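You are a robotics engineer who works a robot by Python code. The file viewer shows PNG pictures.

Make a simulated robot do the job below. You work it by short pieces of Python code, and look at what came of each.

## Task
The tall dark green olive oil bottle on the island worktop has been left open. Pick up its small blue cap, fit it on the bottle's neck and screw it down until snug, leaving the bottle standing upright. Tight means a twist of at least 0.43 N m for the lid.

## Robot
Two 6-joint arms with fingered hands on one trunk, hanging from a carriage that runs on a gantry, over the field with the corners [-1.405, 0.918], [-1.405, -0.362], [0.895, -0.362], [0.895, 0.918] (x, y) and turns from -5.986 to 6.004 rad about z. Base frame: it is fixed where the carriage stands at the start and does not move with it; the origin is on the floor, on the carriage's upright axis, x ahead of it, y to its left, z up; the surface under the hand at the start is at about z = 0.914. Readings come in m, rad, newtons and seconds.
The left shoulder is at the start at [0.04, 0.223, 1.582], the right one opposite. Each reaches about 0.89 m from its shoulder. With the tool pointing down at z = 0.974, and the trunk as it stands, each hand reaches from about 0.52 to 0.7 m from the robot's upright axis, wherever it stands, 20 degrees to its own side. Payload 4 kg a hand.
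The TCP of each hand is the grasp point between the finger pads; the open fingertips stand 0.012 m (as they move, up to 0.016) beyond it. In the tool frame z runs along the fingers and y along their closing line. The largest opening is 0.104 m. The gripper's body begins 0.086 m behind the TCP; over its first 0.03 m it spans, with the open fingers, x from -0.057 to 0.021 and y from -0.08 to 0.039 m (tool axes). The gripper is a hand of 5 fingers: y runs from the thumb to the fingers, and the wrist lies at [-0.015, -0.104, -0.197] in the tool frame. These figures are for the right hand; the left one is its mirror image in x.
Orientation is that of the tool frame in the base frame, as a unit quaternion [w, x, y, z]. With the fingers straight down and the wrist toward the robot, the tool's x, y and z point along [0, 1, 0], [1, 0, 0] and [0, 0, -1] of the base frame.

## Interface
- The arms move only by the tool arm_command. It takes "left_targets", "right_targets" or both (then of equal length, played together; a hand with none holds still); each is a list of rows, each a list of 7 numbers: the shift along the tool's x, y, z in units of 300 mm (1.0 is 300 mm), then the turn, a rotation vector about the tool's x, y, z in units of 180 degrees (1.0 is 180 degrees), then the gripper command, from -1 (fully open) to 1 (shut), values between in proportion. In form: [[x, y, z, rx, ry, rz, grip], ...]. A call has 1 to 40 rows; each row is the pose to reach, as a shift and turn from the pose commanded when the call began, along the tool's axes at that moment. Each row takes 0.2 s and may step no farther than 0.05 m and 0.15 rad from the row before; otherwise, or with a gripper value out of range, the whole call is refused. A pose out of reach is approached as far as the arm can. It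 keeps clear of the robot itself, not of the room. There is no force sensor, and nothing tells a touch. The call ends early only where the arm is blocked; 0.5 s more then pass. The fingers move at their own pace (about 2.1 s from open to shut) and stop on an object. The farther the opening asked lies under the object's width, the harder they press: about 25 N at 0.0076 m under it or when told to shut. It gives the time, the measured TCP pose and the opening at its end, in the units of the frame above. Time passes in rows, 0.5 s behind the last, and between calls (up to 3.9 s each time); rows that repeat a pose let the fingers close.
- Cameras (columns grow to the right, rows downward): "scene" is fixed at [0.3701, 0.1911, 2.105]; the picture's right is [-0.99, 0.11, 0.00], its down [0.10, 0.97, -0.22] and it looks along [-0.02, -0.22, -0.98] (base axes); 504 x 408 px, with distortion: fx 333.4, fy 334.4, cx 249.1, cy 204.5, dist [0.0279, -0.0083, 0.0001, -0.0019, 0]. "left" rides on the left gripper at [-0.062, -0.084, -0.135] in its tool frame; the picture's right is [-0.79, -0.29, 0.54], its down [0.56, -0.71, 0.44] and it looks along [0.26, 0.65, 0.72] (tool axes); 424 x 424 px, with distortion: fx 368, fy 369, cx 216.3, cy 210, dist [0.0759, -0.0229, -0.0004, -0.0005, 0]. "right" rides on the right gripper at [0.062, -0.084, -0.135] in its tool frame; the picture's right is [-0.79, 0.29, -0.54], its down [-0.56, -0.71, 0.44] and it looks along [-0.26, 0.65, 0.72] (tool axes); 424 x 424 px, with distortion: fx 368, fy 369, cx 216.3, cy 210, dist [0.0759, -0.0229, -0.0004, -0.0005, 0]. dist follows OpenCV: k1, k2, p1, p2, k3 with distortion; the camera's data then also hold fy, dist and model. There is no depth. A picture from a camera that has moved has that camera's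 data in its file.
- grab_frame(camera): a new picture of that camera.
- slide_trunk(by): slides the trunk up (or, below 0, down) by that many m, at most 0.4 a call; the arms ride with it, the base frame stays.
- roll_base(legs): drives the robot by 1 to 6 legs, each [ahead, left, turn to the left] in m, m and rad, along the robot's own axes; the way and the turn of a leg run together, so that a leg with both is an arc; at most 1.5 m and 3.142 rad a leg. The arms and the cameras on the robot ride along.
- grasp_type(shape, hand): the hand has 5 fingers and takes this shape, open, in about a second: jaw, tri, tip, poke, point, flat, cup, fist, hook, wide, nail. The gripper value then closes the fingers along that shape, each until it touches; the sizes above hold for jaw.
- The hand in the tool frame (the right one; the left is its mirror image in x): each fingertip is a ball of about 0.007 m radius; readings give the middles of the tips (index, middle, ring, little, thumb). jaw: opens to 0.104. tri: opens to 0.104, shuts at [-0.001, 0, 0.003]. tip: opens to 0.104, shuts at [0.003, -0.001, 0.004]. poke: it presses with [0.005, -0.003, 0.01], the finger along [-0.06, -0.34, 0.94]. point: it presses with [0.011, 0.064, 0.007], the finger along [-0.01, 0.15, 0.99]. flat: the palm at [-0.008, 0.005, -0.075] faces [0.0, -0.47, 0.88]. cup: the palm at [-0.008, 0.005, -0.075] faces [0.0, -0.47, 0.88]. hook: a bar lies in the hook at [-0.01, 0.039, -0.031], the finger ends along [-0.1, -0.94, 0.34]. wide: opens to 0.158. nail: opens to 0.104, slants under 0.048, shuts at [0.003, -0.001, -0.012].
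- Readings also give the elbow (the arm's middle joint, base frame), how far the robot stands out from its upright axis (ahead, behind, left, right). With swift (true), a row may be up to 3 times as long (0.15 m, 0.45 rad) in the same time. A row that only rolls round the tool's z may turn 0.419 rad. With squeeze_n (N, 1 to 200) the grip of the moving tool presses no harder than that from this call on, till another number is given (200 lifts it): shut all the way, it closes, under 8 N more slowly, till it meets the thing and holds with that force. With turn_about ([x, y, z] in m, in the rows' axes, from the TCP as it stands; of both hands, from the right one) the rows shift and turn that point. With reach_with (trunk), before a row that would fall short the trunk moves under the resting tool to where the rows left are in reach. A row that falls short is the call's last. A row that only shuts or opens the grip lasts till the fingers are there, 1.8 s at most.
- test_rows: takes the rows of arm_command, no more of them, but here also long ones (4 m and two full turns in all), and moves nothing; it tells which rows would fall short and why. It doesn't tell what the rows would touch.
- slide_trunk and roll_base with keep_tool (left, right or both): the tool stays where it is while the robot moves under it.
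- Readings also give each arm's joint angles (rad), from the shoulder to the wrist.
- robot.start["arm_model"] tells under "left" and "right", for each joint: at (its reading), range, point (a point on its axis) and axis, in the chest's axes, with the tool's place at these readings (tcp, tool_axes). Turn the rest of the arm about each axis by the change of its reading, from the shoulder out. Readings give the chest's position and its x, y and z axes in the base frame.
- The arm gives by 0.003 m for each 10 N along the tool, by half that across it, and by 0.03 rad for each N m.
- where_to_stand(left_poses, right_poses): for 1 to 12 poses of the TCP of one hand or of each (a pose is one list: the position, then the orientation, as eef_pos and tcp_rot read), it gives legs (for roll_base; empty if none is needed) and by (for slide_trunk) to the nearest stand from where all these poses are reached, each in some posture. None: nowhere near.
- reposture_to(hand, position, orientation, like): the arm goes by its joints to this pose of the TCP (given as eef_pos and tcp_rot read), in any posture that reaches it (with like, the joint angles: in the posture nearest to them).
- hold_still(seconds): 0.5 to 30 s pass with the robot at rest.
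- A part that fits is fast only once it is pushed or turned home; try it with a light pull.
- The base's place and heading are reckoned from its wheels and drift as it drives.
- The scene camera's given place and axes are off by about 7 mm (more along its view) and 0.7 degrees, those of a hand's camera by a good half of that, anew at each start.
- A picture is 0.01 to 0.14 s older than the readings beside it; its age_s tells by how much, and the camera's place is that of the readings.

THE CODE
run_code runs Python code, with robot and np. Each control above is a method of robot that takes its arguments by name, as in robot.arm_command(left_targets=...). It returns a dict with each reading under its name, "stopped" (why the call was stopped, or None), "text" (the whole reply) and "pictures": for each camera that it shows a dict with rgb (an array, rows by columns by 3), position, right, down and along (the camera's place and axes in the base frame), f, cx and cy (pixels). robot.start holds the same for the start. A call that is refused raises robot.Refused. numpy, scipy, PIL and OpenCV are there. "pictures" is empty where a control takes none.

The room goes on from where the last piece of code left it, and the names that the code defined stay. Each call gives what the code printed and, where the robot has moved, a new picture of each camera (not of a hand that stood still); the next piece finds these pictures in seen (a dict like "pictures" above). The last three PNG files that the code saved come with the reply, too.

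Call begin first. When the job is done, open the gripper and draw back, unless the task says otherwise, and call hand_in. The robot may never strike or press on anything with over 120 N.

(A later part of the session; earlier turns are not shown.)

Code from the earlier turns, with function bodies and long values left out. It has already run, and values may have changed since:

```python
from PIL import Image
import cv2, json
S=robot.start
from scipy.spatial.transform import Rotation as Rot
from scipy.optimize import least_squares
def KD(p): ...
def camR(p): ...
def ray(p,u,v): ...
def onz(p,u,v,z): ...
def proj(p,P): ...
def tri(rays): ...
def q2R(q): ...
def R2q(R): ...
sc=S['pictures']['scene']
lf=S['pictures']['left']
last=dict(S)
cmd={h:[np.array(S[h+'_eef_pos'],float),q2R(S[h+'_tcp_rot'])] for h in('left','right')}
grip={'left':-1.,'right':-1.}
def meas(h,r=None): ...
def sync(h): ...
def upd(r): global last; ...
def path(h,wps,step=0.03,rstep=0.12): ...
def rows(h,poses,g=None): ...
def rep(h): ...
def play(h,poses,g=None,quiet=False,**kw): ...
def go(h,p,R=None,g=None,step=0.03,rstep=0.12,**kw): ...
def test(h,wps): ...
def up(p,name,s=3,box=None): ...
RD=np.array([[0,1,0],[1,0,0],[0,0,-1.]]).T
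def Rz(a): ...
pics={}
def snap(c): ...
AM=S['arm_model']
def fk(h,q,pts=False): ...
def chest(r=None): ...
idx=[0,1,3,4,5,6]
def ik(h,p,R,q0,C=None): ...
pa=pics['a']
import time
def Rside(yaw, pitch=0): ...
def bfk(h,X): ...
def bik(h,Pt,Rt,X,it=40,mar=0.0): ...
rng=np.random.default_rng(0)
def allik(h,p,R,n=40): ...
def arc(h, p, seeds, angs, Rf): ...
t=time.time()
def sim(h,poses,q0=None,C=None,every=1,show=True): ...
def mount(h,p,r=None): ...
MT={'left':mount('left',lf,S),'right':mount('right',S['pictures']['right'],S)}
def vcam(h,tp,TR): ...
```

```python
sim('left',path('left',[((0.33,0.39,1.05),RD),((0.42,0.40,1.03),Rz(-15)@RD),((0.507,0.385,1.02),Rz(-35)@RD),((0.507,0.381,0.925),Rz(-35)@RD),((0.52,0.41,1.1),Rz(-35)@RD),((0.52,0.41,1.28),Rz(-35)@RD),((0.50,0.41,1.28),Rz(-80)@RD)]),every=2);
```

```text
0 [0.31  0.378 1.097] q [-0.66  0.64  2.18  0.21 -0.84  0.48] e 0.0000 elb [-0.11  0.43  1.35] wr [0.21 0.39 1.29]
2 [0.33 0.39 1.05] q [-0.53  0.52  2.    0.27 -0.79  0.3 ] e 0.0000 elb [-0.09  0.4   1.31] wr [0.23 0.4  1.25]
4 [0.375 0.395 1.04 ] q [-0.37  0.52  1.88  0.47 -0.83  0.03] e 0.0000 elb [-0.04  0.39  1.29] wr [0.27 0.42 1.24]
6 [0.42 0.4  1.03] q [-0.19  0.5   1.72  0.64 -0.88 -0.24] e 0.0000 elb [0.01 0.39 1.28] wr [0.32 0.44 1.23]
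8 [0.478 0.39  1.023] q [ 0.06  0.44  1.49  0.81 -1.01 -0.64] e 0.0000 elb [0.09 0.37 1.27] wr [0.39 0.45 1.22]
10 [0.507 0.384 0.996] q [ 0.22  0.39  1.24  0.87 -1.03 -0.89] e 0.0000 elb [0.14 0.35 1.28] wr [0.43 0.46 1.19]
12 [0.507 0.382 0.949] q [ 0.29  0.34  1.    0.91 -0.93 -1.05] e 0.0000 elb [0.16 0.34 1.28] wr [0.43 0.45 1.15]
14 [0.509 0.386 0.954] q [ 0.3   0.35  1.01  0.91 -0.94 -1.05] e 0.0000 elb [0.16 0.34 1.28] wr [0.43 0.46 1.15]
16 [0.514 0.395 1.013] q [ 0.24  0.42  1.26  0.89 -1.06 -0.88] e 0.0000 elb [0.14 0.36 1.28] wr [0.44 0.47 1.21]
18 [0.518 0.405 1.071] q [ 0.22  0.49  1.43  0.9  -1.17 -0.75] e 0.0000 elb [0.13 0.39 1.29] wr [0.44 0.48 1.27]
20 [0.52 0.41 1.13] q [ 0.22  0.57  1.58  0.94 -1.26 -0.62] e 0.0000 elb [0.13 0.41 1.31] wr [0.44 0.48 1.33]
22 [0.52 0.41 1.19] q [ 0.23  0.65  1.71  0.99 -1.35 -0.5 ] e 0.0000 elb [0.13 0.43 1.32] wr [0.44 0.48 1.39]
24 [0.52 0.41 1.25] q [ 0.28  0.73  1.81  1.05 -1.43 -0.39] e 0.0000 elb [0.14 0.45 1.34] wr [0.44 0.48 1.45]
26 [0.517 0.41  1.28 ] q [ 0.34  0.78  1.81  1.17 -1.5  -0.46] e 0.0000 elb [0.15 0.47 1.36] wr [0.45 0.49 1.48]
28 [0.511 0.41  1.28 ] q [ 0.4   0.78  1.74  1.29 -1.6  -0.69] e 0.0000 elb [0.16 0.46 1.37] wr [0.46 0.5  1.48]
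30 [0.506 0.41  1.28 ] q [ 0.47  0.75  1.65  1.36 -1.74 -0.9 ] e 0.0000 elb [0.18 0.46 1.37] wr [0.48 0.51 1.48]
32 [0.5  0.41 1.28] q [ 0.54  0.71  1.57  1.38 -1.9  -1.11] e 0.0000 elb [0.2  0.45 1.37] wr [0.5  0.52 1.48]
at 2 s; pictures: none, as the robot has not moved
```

```python
obs=[]
def look(h,tag):
    p=snap(h); p['tcp']=meas(h); p['tag']=tag; pics[tag]=p; return p
lf['tcp']=meas('left',S); pa['tcp']=meas('left')
go('left',(0.33,0.39,1.05),RD); look('left','b')
go('left',(0.42,0.40,1.03),Rz(-15)@RD); look('left','c')
go('left',(0.49,0.395,1.0),Rz(-35)@RD); look('left','d')
up(pics['c'],'c.png',2);up(pics['d'],'d.png',3)
```

```text
left t 2.6 pos [0.3272 0.3893 1.0507] err [-2.8 -0.7  0.7] rerr(deg,base) [ 0.    0.   -0.16] open 0.1039 q [-0.548, 0.536, 0.0, 2.009, 0.271, -0.785, 0.309] elb [-0.0897, 0.3965, 1.3149] stopped None
STOPPED time: 4.5
left_eef_pos: [0.3627, 0.3971, 1.0405]
left_tcp_rot: [-0.002, 0.746, 0.666, -0.001]
left_opening: 0.1039
left_shape: jaw
left_fingertips: [[-0.0109, 0.0583, 0.0033], [0.0105, 0.0592, 0.0042], [0.0308, 0.0594, -0.0001], [0.0546, 0.0553, -0.0178], [-0.0002, -0.0588, 0.0017]]
left_joint angles: [-0.41, 0.538, 0.0, 1.904, 0.443, -0.812, 0.075]
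left_elbow: [-0.0503, 0.3979, 1.3007]
right_eef_pos: [0.4863, -0.3858, 1.3781]
right_tcp_rot: [0.001, 0.708, 0.706, -0.001]
right_opening: 0.1032
right_shape: jaw
right_fingertips: [[0.0102, 0.0582, 0.003], [-0.009, 0.059, 0.003], [-0.032, 0.0589, 0.0002], [-0.0551, 0.0544, -0.018], [0.0004, -0.0592, 0.0029]]
right_joint angles: [-0.382, 1.984, 0.0, 2.25, 0.899, -0.649, 1.26]
right_elbow: [0.1222, -0.5359, 1.7001]
left joints allow a turn about the tool's z of: [2.094, -2.443]
trunk travel left (down, up): [-0.756, 0.044]
robot x, y, heading: [-0.0003, -0.0025, 0.004]
stands out: [0.562, 0.113, 0.47, 0.619]
chest position: [-0.0008, 0.0, 1.5819]
chest axes: [[1.0, 0.0, -0.0001], [0.0, 1.0, -0.0005], [0.0001, 0.0005, 1.0]]
stopped in row 4 (left hand): the arm was blocked; the commanded pose is now the measured one
left t 4.5 pos [0.3627 0.3971 1.0405] err [-57.3  -2.9  10.5] rerr(deg,base) [0.11 0.23 8.51] open 0.1039 q [-0.41, 0.538, 0.0, 1.904, 0.443, -0.812, 0.075] elb [-0.0503, 0.3979, 1.3007] stopped stopped in row 4 (left hand): the arm was blocked; the commanded pose is now the measured one
STOPPED time: 5.4
left_eef_pos: [0.3765, 0.4011, 1.0383]
left_tcp_rot: [-0.006, 0.764, 0.645, 0.003]
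left_opening: 0.1039
left_shape: jaw
left_fingertips: [[-0.0109, 0.0583, 0.0033], [0.0105, 0.0592, 0.0042], [0.0308, 0.0594, -0.0001], [0.0546, 0.0553, -0.0178], [-0.0002, -0.0588, 0.0017]]
left_joint angles: [-0.358, 0.531, 0.0, 1.859, 0.503, -0.824, -0.031]
left_elbow: [-0.0336, 0.3996, 1.2962]
right_eef_pos: [0.487, -0.3864, 1.3796]
right_tcp_rot: [0.0, 0.708, 0.706, 0.0]
right_opening: 0.1032
right_shape: jaw
right_fingertips: [[0.0102, 0.0582, 0.003], [-0.009, 0.059, 0.003], [-0.032, 0.0589, 0.0002], [-0.0551, 0.0544, -0.018], [0.0004, -0.0592, 0.0029]]
right_joint angles: [-0.382, 1.986, 0.0, 2.251, 0.899, -0.649, 1.262]
right_elbow: [0.1211, -0.5363, 1.7029]
left joints allow a turn about the tool's z of: [1.92, -2.618]
trunk travel left (down, up): [-0.757, 0.043]
robot x, y, heading: [-0.0003, -0.0027, 0.004]
stands out: [0.563, 0.096, 0.471, 0.618]
chest position: [-0.0009, 0.0011, 1.5835]
chest axes: [[1.0, 0.0, 0.0002], [0.0, 1.0, 0.0011], [-0.0002, -0.0011, 1.0]]
stopped in row 2 (left hand): the arm was blocked; the commanded pose is now the measured one
left t 5.4 pos [0.3765 0.4011 1.0383] err [-113.5    6.1   38.3] rerr(deg,base) [ 0.78  0.01 25.34] open 0.1039 q [-0.358, 0.531, 0.0, 1.859, 0.503, -0.824, -0.031] elb [-0.0336, 0.3996, 1.2962] stopped stopped in row 2 (left hand): the arm was blocked; the commanded pose is now the measured one
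at 5 s; pictures: scene, left, c.png, d.png
```

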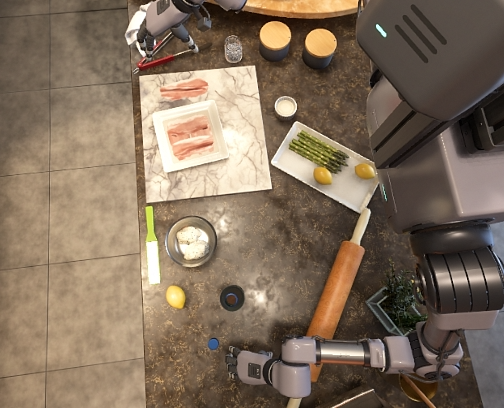

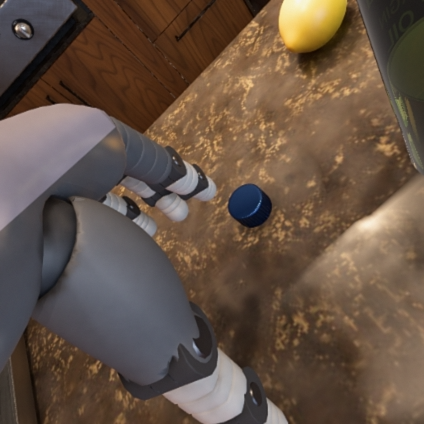

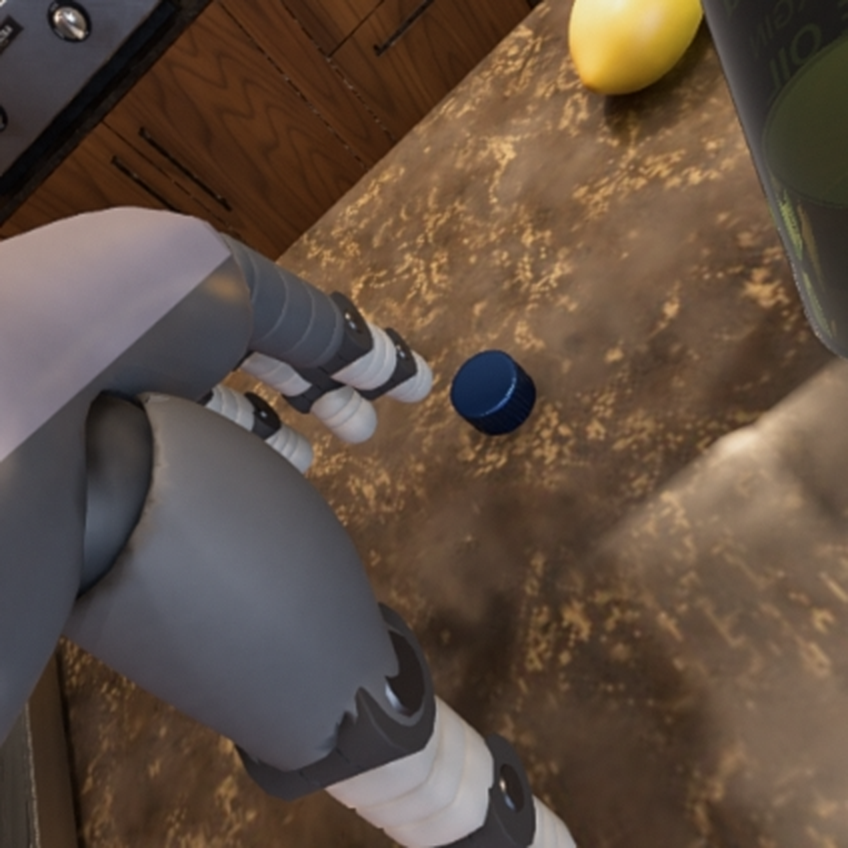

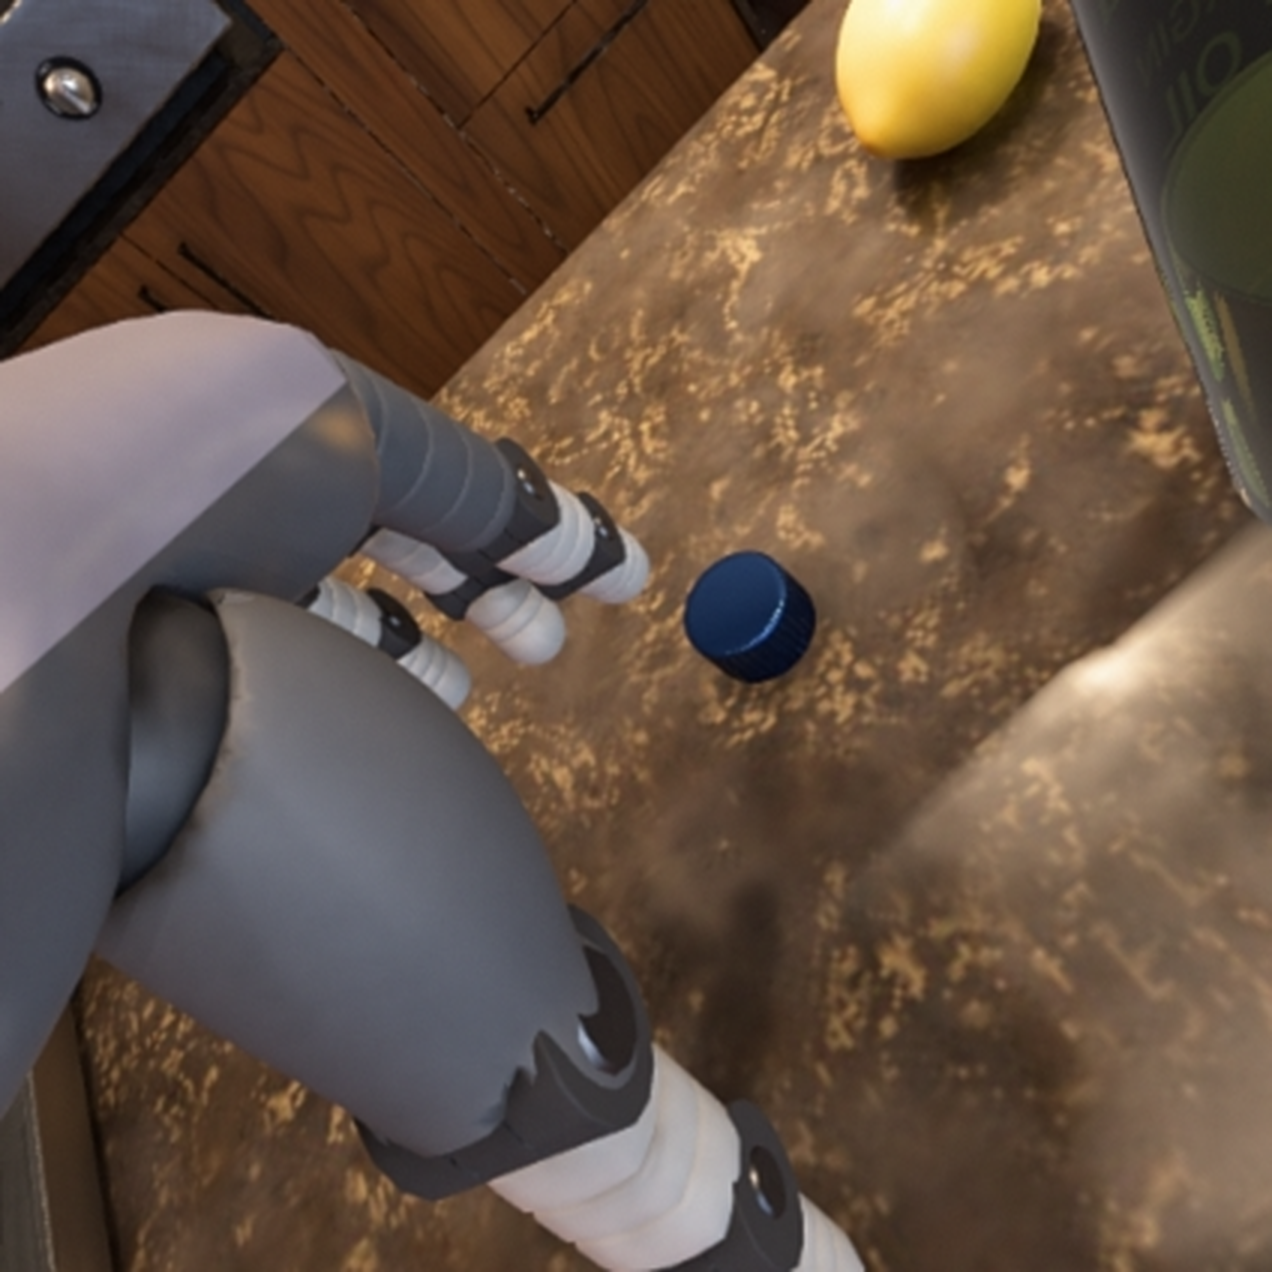

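```python
s1=seen['scene']
box=(330,240,504,408)
A=Image.fromarray(sc['rgb']).crop(box).resize((870,840),Image.LANCZOS);B=Image.fromarray(s1['rgb']).crop(box).resize((870,840),Image.LANCZOS)
W=Image.new('RGB',(1740,840));W.paste(A,(0,0));W.paste(B,(870,0));W.save('cmp.png')
P=fk('left',last['left_joint angles'],True)[2]+chest()[0]
print(P,proj(s1,P))
print('pot base',onz(sc,392,364,0.914))
for z in (1.05,1.1,1.15,1.2,1.25): print(z,onz(sc,419,380,z),onz(sc,429,349,z))
```

```text
[[ 0.0391  0.1535  1.5835]
 [ 0.0391  0.2241  1.5835]
 [ 0.0079  0.2764  1.5002]
 [-0.0366  0.3983  1.295 ]
 [ 0.06    0.3988  1.258 ]
 [ 0.2757  0.4305  1.2353]
 [ 0.3081  0.4255  1.1912]] [[456.8743 232.2871]
 [468.4414 278.5365]
 [463.0153 307.7943]
 [439.0772 354.949 ]
 [389.7336 356.149 ]
 [299.1486 378.644 ]
 [283.4794 372.874 ]]
pot base [-0.0685  0.5072  0.914 ]
1.05 [-0.0866  0.5202  1.05  ] [-0.1342  0.4423  1.05  ]
1.1 [-0.065   0.5046  1.1   ] [-0.1103  0.4304  1.1   ]
1.15 [-0.0433  0.489   1.15  ] [-0.0864  0.4185  1.15  ]
1.2 [-0.0217  0.4734  1.2   ] [-0.0625  0.4066  1.2   ]
1.25 [-0.      0.4578  1.25  ] [-0.0386  0.3947  1.25  ]
at 5 s; pictures: cmp.png
```

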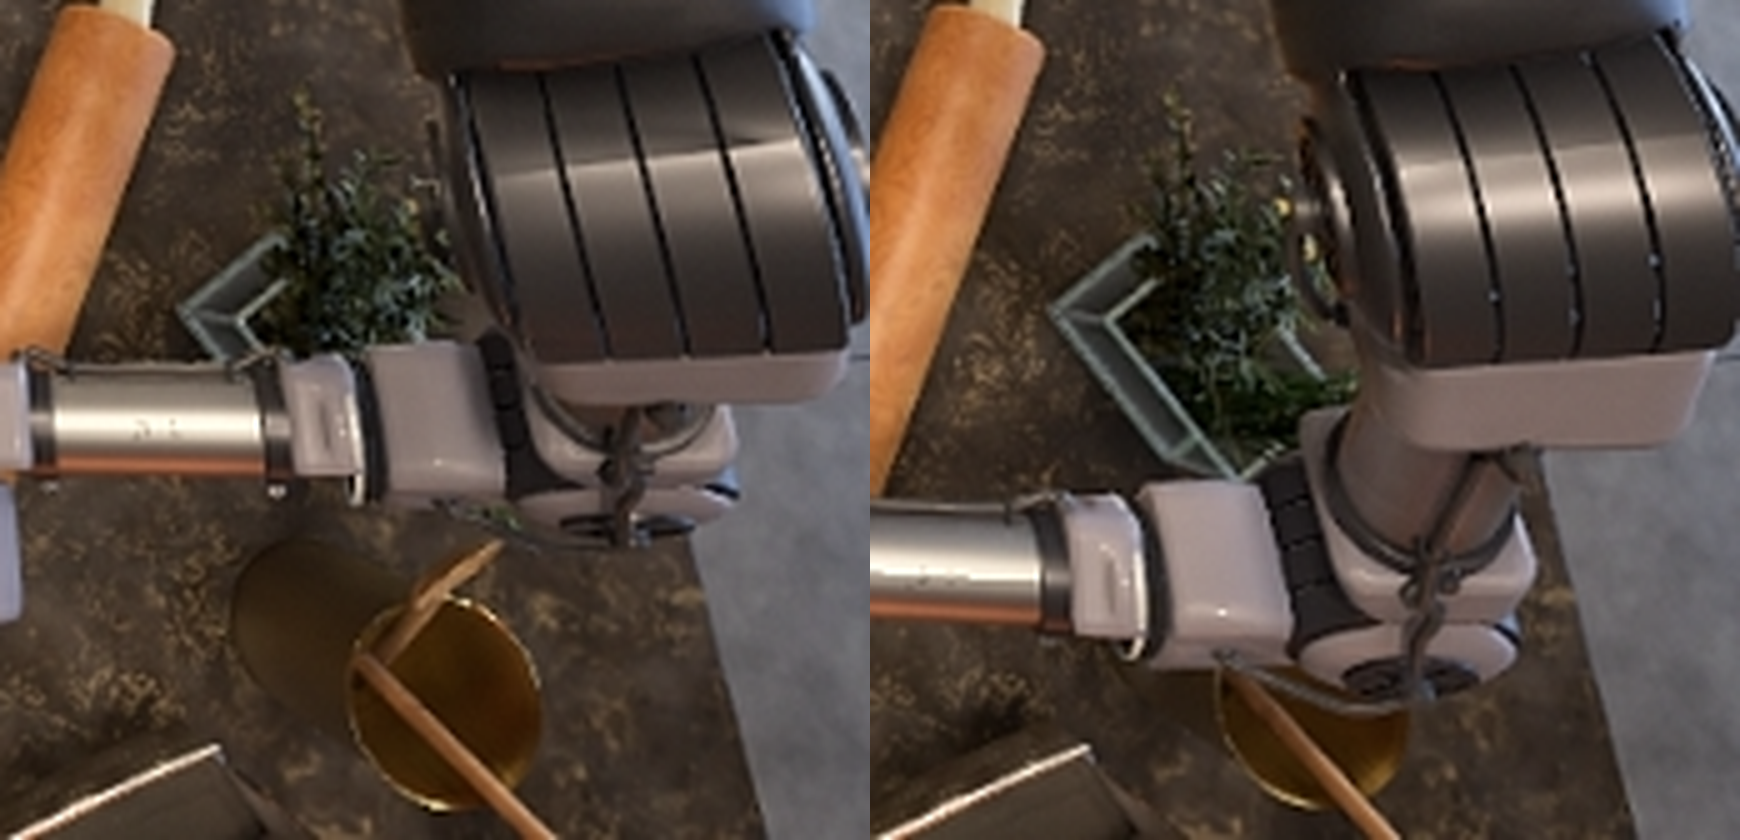

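```python
class Stop(Exception): pass
def play(h,poses,g=None,quiet=False,**kw):
    if g is not None: grip[h]=g
    for i in range(0,len(poses),40):
        ch=poses[i:i+40]
        r=upd(robot.arm_command(**{h+'_targets':rows(h,ch)},**kw))
        cmd[h]=[ch[-1][0].copy(),ch[-1][1].copy()]
        if r['stopped']:
            rep(h); sync(h); raise Stop(r['stopped'])
    if not quiet: rep(h)
    return r
r=upd(robot.slide_trunk(by=0.04)); print(r['text'])
sync('left');sync('right')
sim('left',path('left',[((0.43,0.385,1.09),Rz(-10)@RD),((0.49,0.385,1.07),Rz(-25)@RD),((0.507,0.381,1.0),Rz(-30)@RD),((0.507,0.381,0.925),Rz(-30)@RD)]),every=1);
```

```text
time: 6.5
left_eef_pos: [0.3777, 0.3983, 1.0788]
left_tcp_rot: [-0.004, 0.764, 0.645, 0.003]
left_opening: 0.1039
left_shape: jaw
left_fingertips: [[-0.0109, 0.0583, 0.0033], [0.0105, 0.0592, 0.0042], [0.0308, 0.0594, -0.0001], [0.0546, 0.0553, -0.0178], [-0.0002, -0.0588, 0.0017]]
left_joint angles: [-0.361, 0.536, 0.0, 1.869, 0.504, -0.826, -0.021]
left_elbow: [-0.0375, 0.3999, 1.3347]
right_eef_pos: [0.4872, -0.3853, 1.419]
right_tcp_rot: [0.001, 0.708, 0.706, -0.001]
right_opening: 0.1032
right_shape: jaw
right_fingertips: [[0.0102, 0.0582, 0.003], [-0.009, 0.059, 0.003], [-0.032, 0.0589, 0.0002], [-0.0551, 0.0544, -0.018], [0.0004, -0.0592, 0.0029]]
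right_joint angles: [-0.374, 1.988, 0.0, 2.251, 0.911, -0.651, 1.253]
right_elbow: [0.1179, -0.5378, 1.7417]
trunk travel left (down, up): [-0.797, 0.003]
robot x, y, heading: [-0.0003, -0.0026, 0.004]
stands out: [0.563, 0.097, 0.47, 0.618]
chest position: [0.0002, 0.0006, 1.622]
chest axes: [[1.0, 0.0, 0.0001], [0.0, 1.0, 0.0], [-0.0001, 0.0, 1.0]]
0 [0.404 0.392 1.084] q [-0.27  0.49  1.84  0.5  -0.89 -0.06] e 0.0000 elb [-0.01  0.39  1.32] wr [0.3  0.42 1.28]
1 [0.43  0.385 1.09 ] q [-0.18  0.45  1.79  0.5  -0.95 -0.1 ] e 0.0000 elb [0.01 0.37 1.31] wr [0.33 0.42 1.29]
2 [0.45  0.385 1.083] q [-0.1   0.44  1.71  0.59 -0.97 -0.25] e 0.0000 elb [0.04 0.37 1.31] wr [0.35 0.43 1.28]
3 [0.47  0.385 1.077] q [-0.01  0.43  1.61  0.67 -0.99 -0.4 ] e 0.0000 elb [0.07 0.37 1.31] wr [0.38 0.43 1.27]
4 [0.49  0.385 1.07 ] q [ 0.08  0.42  1.5   0.74 -1.02 -0.55] e 0.0000 elb [0.09 0.36 1.31] wr [0.4  0.44 1.27]
5 [0.496 0.384 1.047] q [ 0.12  0.39  1.39  0.76 -0.98 -0.66] e 0.0000 elb [0.11 0.35 1.31] wr [0.41 0.44 1.24]
6 [0.501 0.382 1.023] q [ 0.17  0.36  1.27  0.79 -0.95 -0.77] e 0.0000 elb [0.12 0.35 1.31] wr [0.42 0.45 1.22]
7 [0.507 0.381 1.   ] q [ 0.23  0.34  1.12  0.83 -0.91 -0.89] e 0.0000 elb [0.14 0.34 1.31] wr [0.42 0.45 1.2 ]
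8 [0.507 0.381 0.975] q [ 0.28  0.32  0.97  0.87 -0.85 -0.99] e 0.0000 elb [0.16 0.33 1.32] wr [0.42 0.45 1.17]
9 [0.507 0.381 0.95 ] q [ 0.36  0.31  0.78  0.94 -0.78 -1.12] e 0.0000 elb [0.18 0.33 1.33] wr [0.42 0.45 1.15]
10 [0.507 0.381 0.925] q [ 0.58  0.3   0.33  1.13 -0.68 -1.46] e 0.0023 elb [0.23 0.32 1.35] wr [0.42 0.44 1.12]
at 6 s; pictures: scene, right, left
```

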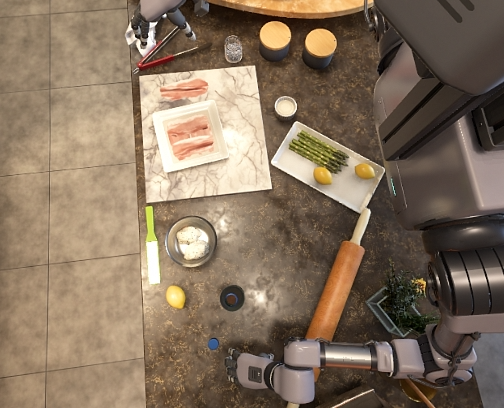

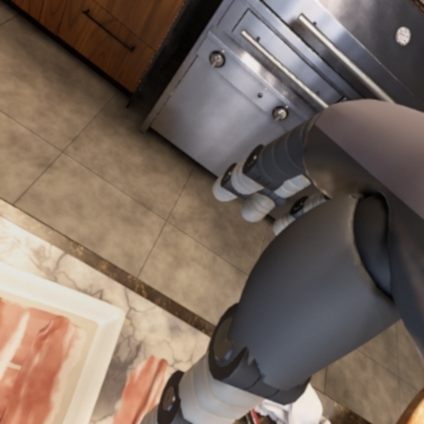

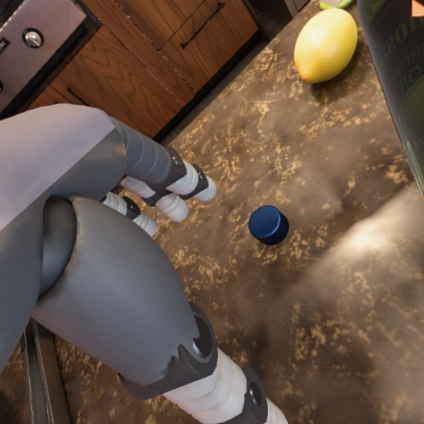

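```python
pics['e']=seen['left']; pics['e']['tcp']=meas('left')
go('left',(0.43,0.39,1.10),Rz(-12)@RD,step=0.012); look('left','f')
go('left',(0.49,0.39,1.08),Rz(-30)@RD,step=0.015,rstep=0.08); look('left','g')
up(snap('scene'),'cmp.png',5,(330,240,504,408))
```

```text
left t 7.9 pos [0.4286 0.3924 1.0992] err [-1.4  2.4 -0.8] rerr(deg,base) [ 0.02  0.16 -0.09] open 0.1039 q [-0.187, 0.499, 0.0, 1.812, 0.562, -0.958, -0.117] elb [0.0153, 0.3862, 1.3221] stopped None
left t 9.3 pos [0.4882 0.391  1.079 ] err [-1.8  1.  -1. ] rerr(deg,base) [0.18 0.37 0.  ] open 0.1039 q [0.094, 0.454, 0.0, 1.499, 0.82, -1.068, -0.644] elb [0.1003, 0.3751, 1.317] stopped None
at 9 s; pictures: scene, left, cmp.png
```

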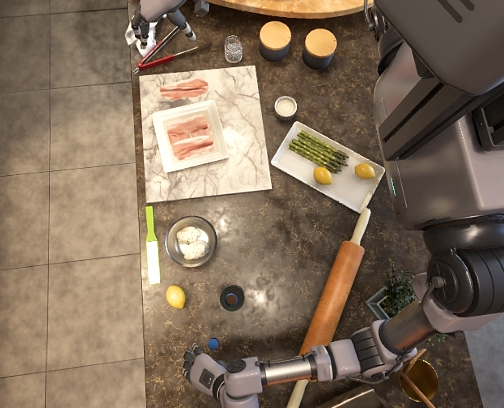

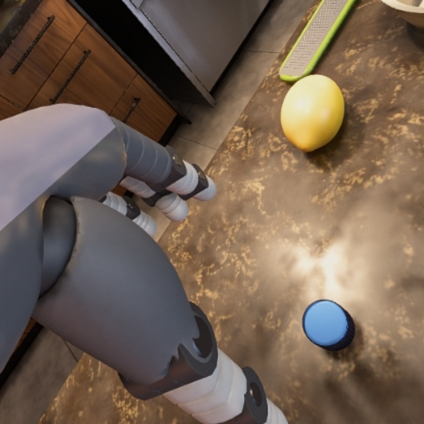

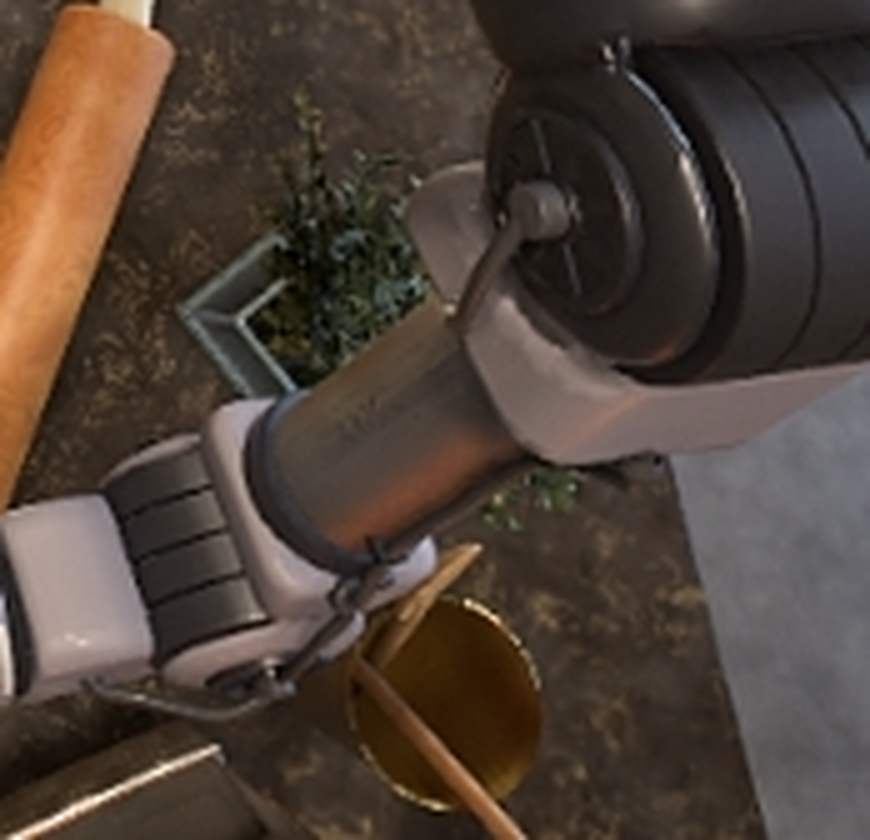

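```python
from scipy import ndimage as ndi
def capmask(p,guess,rad=45,s=4):
    u,v=proj(p,guess)[0]
    x0,y0=int(max(0,u-rad)),int(max(0,v-rad))
    im=p['rgb'][y0:int(v+rad),x0:int(u+rad)]
    im=cv2.resize(im,None,fx=s,fy=s,interpolation=cv2.INTER_CUBIC).astype(float)
    d=im[...,2]-im[...,0]
    m=ndi.gaussian_filter(d,1.5)>-8
    lab,n=ndi.label(m); k=lab[int((v-y0)*s),int((u-x0)*s)]
    m=ndi.binary_fill_holes(lab==k)
    c=max(cv2.findContours(m.astype(np.uint8),cv2.RETR_EXTERNAL,cv2.CHAIN_APPROX_NONE)[0],key=len)[:,0].astype(float)
    return (c+0.5)/s-0.5+[x0,y0]
th=np.linspace(0,2*np.pi,72,endpoint=False)
def cyl(x,y,z0,z1,r):
    c=np.c_[x+r*np.cos(th),y+r*np.sin(th)]
    return np.r_[np.c_[c,np.full(72,z0)],np.c_[c,np.full(72,z1)]]
dirs=np.c_[np.cos(th[::3]),np.sin(th[::3])]
tags=['0','a','b','c','d','e','f','g']
cont={t:capmask(pics[t],[0.507,0.381,0.925]) for t in tags}
def corr(p,dm):
    q=dict(p); M=camR(p); q['position']=np.array(p['position'])+M@dm[:3]; M=M@Rot.from_rotvec(dm[3:]).as_matrix()
    q['right'],q['down'],q['along']=M.T; return q
def res(v,cal=True):
    out=[]
    for t in tags:
        p=corr(pics[t],v[5:11]*cal)
        out+=list((proj(p,cyl(*v[:5]))@dirs.T).max(0)-(cont[t]@dirs.T).max(0))
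    return np.r_[np.array(out)/3,v[5:8]/0.003,v[8:11]/0.005,(v[2]-0.914)/0.003]
for cal in (False,True):
    s=least_squares(res,np.r_[0.507,0.381,0.914,0.934,0.016,np.zeros(6)],args=(cal,),x_scale=0.001); print(s.x,np.sqrt(np.mean((s.fun[:-7]*3)**2)))
tiles=[]
for t in tags:
    p=corr(pics[t],s.x[5:11]); u,v=proj(p,[0.507,0.381,0.925])[0].astype(int)
    im=cv2.resize(np.ascontiguousarray(p['rgb'][v-35:v+35,u-35:u+35]),None,fx=6,fy=6,interpolation=cv2.INTER_CUBIC)
    for a in proj(p,cyl(*s.x[:5])): cv2.circle(im,tuple(((a-[u-35,v-35]+.5)*6).astype(int).tolist()),1,(255,255,0),-1)
    for a in cont[t][::8]: cv2.circle(im,tuple(((a-[u-35,v-35]+.5)*6).astype(int).tolist()),1,(255,0,0),-1)
    tiles.append(im)
Image.fromarray(np.vstack([np.hstack(tiles[:4]),np.hstack(tiles[4:])])).save('fit.png')
```

```text
[0.4966 0.3785 0.915  0.934  0.0167 0.     0.     0.     0.     0.     0.    ] 0.6141701220715794
[ 0.4953  0.3799  0.9138  0.9327  0.0168 -0.0002  0.0018 -0.0012 -0.0012  0.0006  0.0016] 0.4695050596847822
at 9 s; pictures: fit.png
```

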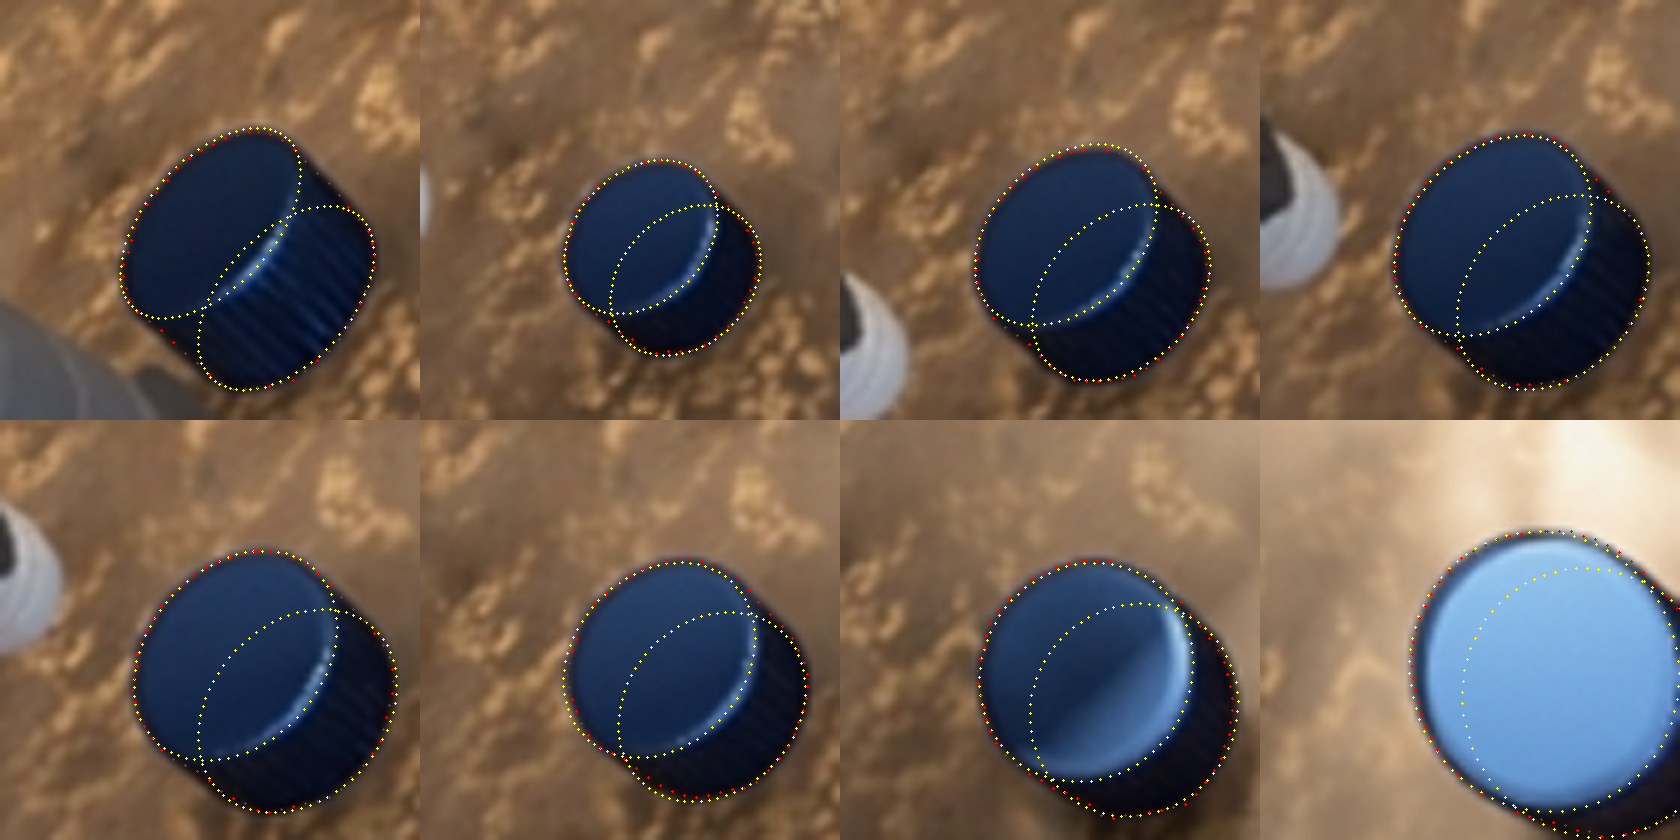

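```python
dmL=s.x[5:11].copy()
wps=[((0.51,0.40,1.15),Rz(-45)@RD),((0.50,0.40,1.22),Rz(-70)@RD),((0.48,0.40,1.24),Rz(-85)@RD)]
sim('left',path('left',wps),every=2)
for tp,R in wps:
    print(proj(vcam('left',np.array(tp),R),[[0.412,0.236,z] for z in(0.914,1.1,1.2,1.25)]).round().tolist())
test('left',wps)
```

```text
0 [0.497 0.393 1.103] q [ 0.13  0.49  1.52  0.89 -1.14 -0.71] e 0.0000 elb [0.11 0.39 1.33] wr [0.42 0.47 1.3 ]
2 [0.51 0.4  1.15] q [ 0.23  0.55  1.52  1.02 -1.31 -0.83] e 0.0000 elb [0.14 0.4  1.34] wr [0.45 0.48 1.35]
4 [0.505 0.4   1.185] q [ 0.29  0.6   1.53  1.14 -1.47 -0.98] e 0.0000 elb [0.15 0.42 1.36] wr [0.46 0.5  1.38]
6 [0.5  0.4  1.22] q [ 0.37  0.63  1.53  1.23 -1.65 -1.12] e 0.0000 elb [0.17 0.43 1.37] wr [0.48 0.5  1.42]
8 [0.487 0.4   1.233] q [ 0.4   0.64  1.53  1.29 -1.77 -1.23] e 0.0000 elb [0.17 0.43 1.38] wr [0.48 0.51 1.43]
9 [0.48 0.4  1.24] q [ 0.41  0.65  1.53  1.31 -1.83 -1.29] e 0.0000 elb [0.18 0.43 1.38] wr [0.49 0.51 1.44]
[[531.0, 212.0], [553.0, 44.0], [584.0, -213.0], [548.0, -391.0]]
[[427.0, 213.0], [394.0, 112.0], [361.0, 6.0], [336.0, -79.0]]
[[369.0, 226.0], [320.0, 145.0], [274.0, 69.0], [241.0, 12.0]]
every row is in reach
left fingertips at the last pose, as now bent (base frame): [[0.473, 0.342, 1.235], [0.494, 0.343, 1.234], [0.515, 0.345, 1.238], [0.539, 0.351, 1.256], [0.474, 0.459, 1.237]]
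at 9 s; pictures: scene
```

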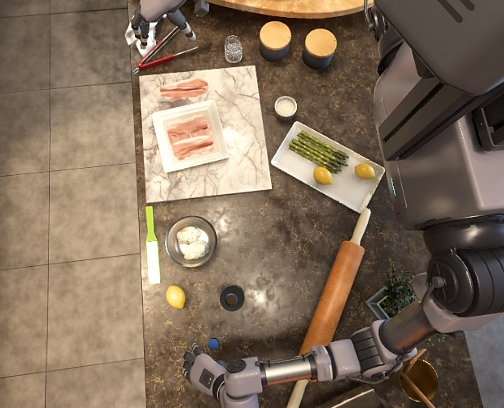

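```python
play('left',path('left',wps,0.025,0.1)); look('left','n1'); up(pics['n1'],'n1.png',3)
```

```text
left t 12.0 pos [0.4776 0.3989 1.239 ] err [-2.4 -1.1 -1. ] rerr(deg,base) [-0.12  0.11  0.04] open 0.1039 q [0.407, 0.649, 0.0, 1.532, 1.312, -1.834, -1.288] elb [0.1753, 0.4313, 1.382] stopped None
at 12 s; pictures: scene, left, n1.png
```

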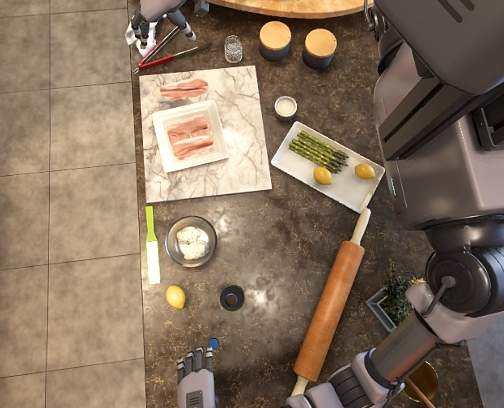

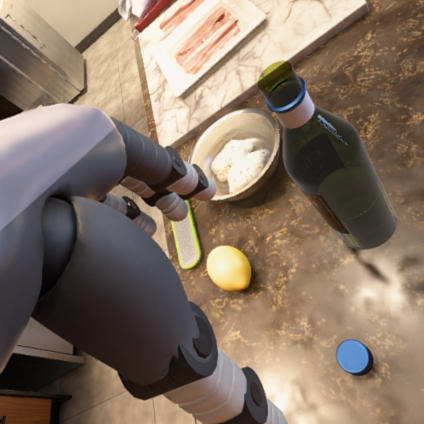

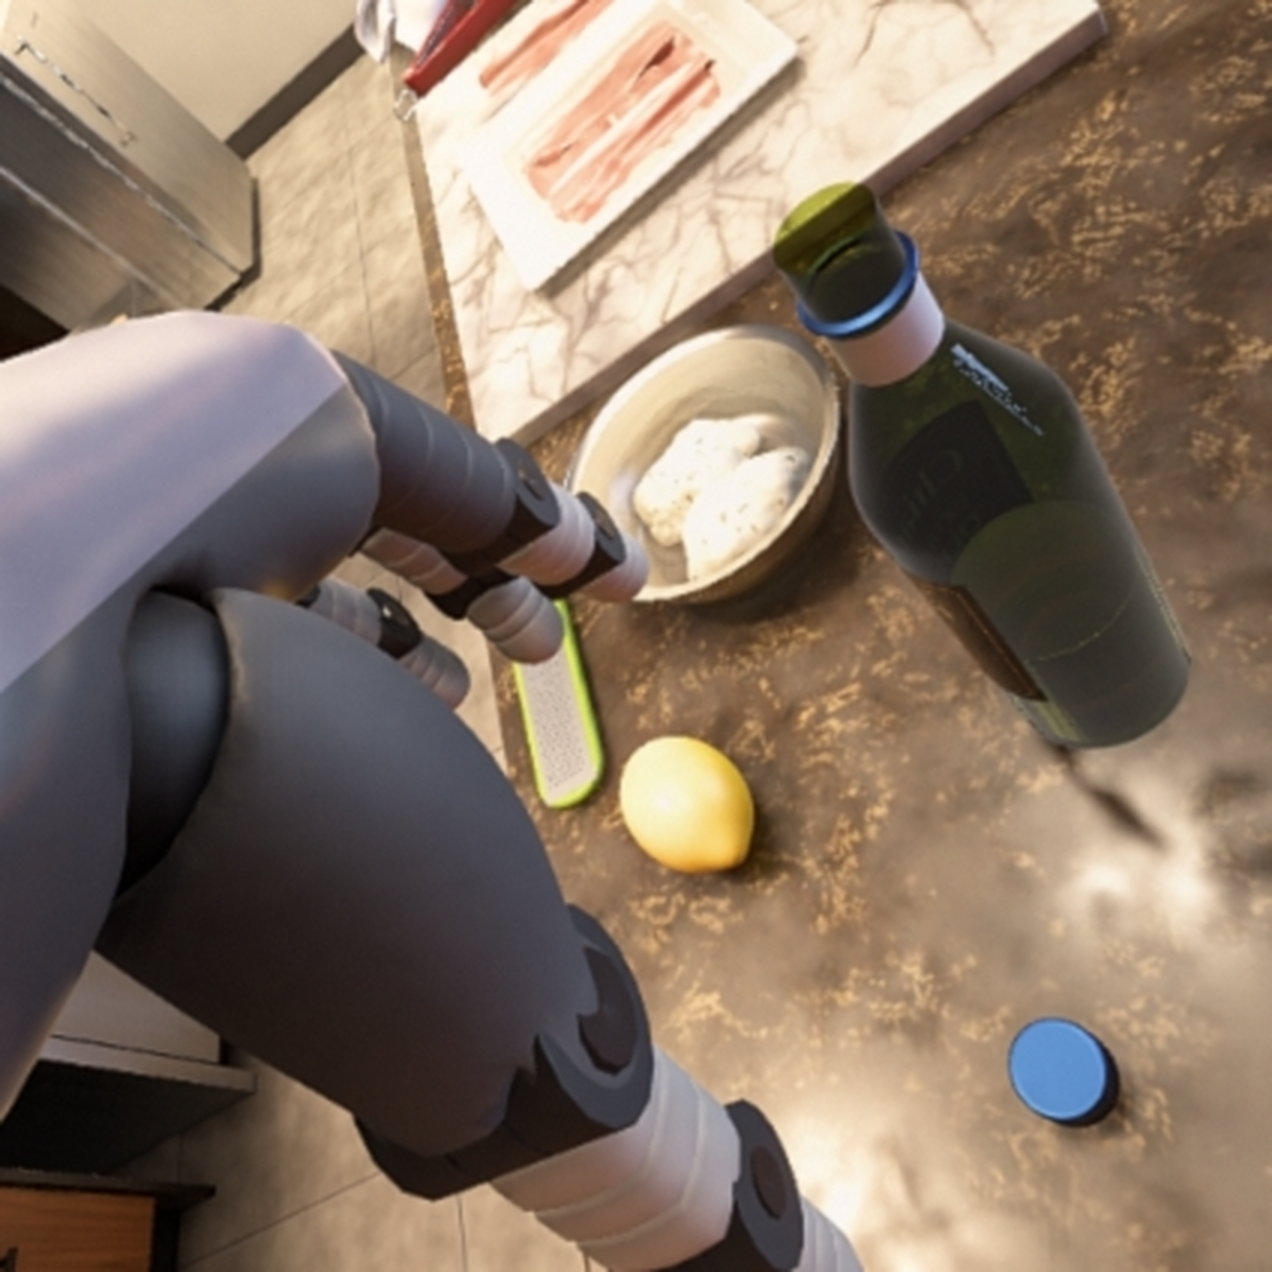

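```python
n1=corr(pics['n1'],dmL)
B0=np.array([0.412,0.236])
print('base pts',[onz(n1,u/3,v/3,0.914).round(4) for u,v in [(1050,740),(1090,747),(1140,737),(1175,708),(1190,665)]])
o,d=ray(n1,824/3,229/3)
for z in (1.17,1.18,1.19,1.2,1.21): print(z,onz(n1,824/3,229/3,z))
wps=[((0.46,0.33,1.26),Rz(-80)@RD),((0.44,0.29,1.26),Rz(-50)@RD),((0.44,0.27,1.26),Rz(-20)@RD)]
sim('left',path('left',wps),every=1)
for tp,R in wps:
    print(proj(vcam('left',np.array(tp),R),[[0.412,0.236,z] for z in(0.914,1.1,1.17,1.195)]).round().tolist())
```

```text
base pts [array([0.444 , 0.2553, 0.914 ]), array([0.4312, 0.2661, 0.914 ]), array([0.4123, 0.2716, 0.914 ]), array([0.3951, 0.2668, 0.914 ]), array([0.3812, 0.2527, 0.914 ])]
1.17 [0.4137 0.2103 1.17  ]
1.18 [0.4136 0.2235 1.18  ]
1.19 [0.4135 0.2367 1.19  ]
1.2 [0.4134 0.25   1.2   ]
1.21 [0.4133 0.2632 1.21  ]
0 [0.473 0.377 1.247] q [ 0.36  0.64  1.65  1.32 -1.81 -1.18] e 0.0000 elb [0.17 0.43 1.37] wr [0.48 0.48 1.44]
1 [0.467 0.353 1.253] q [ 0.32  0.63  1.75  1.31 -1.79 -1.09] e 0.0000 elb [0.16 0.43 1.37] wr [0.47 0.46 1.45]
2 [0.46 0.33 1.26] q [ 0.29  0.6   1.84  1.29 -1.78 -1.  ] e 0.0000 elb [0.15 0.42 1.36] wr [0.46 0.44 1.46]
3 [0.456 0.322 1.26 ] q [ 0.24  0.61  1.91  1.26 -1.71 -0.88] e 0.0000 elb [0.14 0.42 1.36] wr [0.44 0.43 1.46]
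4 [0.452 0.314 1.26 ] q [ 0.19  0.62  1.98  1.21 -1.64 -0.77] e 0.0000 elb [0.12 0.42 1.35] wr [0.43 0.42 1.46]
5 [0.448 0.306 1.26 ] q [ 0.14  0.61  2.04  1.15 -1.59 -0.65] e 0.0000 elb [0.11 0.42 1.35] wr [0.41 0.41 1.46]
6 [0.444 0.298 1.26 ] q [ 0.1   0.59  2.1   1.06 -1.56 -0.54] e 0.0000 elb [0.1  0.41 1.34] wr [0.4  0.39 1.46]
7 [0.44 0.29 1.26] q [ 0.07  0.55  2.16  0.97 -1.55 -0.44] e 0.0000 elb [0.09 0.4  1.33] wr [0.38 0.38 1.46]
8 [0.44  0.286 1.26 ] q [ 0.05  0.5   2.19  0.87 -1.55 -0.35] e 0.0000 elb [0.08 0.39 1.32] wr [0.38 0.37 1.46]
9 [0.44  0.282 1.26 ] q [ 0.03  0.45  2.22  0.76 -1.56 -0.28] e 0.0000 elb [0.08 0.37 1.31] wr [0.37 0.36 1.46]
10 [0.44  0.278 1.26 ] q [ 0.03  0.38  2.24  0.64 -1.58 -0.22] e 0.0000 elb [0.08 0.35 1.3 ] wr [0.36 0.35 1.46]
11 [0.44  0.274 1.26 ] q [ 0.02  0.3   2.25  0.51 -1.61 -0.17] e 0.0000 elb [0.08 0.32 1.29] wr [0.35 0.33 1.46]
12 [0.44 0.27 1.26] q [ 0.03  0.21  2.26  0.38 -1.63 -0.13] e 0.0000 elb [0.08 0.3  1.29] wr [0.35 0.32 1.46]
[[394.0, 285.0], [349.0, 221.0], [321.0, 181.0], [309.0, 163.0]]
[[422.0, 335.0], [383.0, 285.0], [357.0, 252.0], [345.0, 237.0]]
[[434.0, 377.0], [397.0, 342.0], [371.0, 319.0], [359.0, 307.0]]
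at 12 s; pictures: none, as the robot has not moved
```

```python
go('left',(0.46,0.33,1.255),Rz(-80)@RD,step=0.025); look('left','n2')
go('left',(0.44,0.29,1.255),Rz(-55)@RD,step=0.025,rstep=0.1); look('left','n3')
def tile(p,P,rad=45,s=8,pts=None,col=(255,255,0)):
    u,v=proj(p,P)[0].astype(int)
    im=np.pad(p['rgb'],((100,100),(100,100),(0,0)))[v-rad+100:v+rad+100,u-rad+100:u+rad+100]
    im=cv2.resize(np.ascontiguousarray(im),None,fx=s,fy=s,interpolation=cv2.INTER_CUBIC)
    if pts is not None:
        for a in proj(p,pts): cv2.circle(im,tuple(((a-[u-rad,v-rad]+.5)*s).astype(int).tolist()),1,col,-1)
    return im
Image.fromarray(np.hstack([tile(corr(pics[t],dmL),[0.413,0.237,1.18],45,7,cyl(0.4135,0.2367,1.19,1.19,0.014)) for t in('n1','n2','n3')])).save('neck.png')
```

```text
left t 13.0 pos [0.4587 0.3318 1.2546] err [-1.3  1.8 -0.4] rerr(deg,base) [ 0.45  0.15 -0.02] open 0.1039 q [0.284, 0.599, 0.0, 1.831, 1.272, -1.778, -1.011] elb [0.1472, 0.417, 1.355] stopped None
left t 14.5 pos [0.4386 0.2901 1.2541] err [-1.4  0.1 -0.9] rerr(deg,base) [ 0.18 -0.18  0.02] open 0.1039 q [0.079, 0.555, 0.0, 2.128, 1.016, -1.562, -0.532] elb [0.0914, 0.4035, 1.3338] stopped None
at 14 s; pictures: scene, left, neck.png
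```

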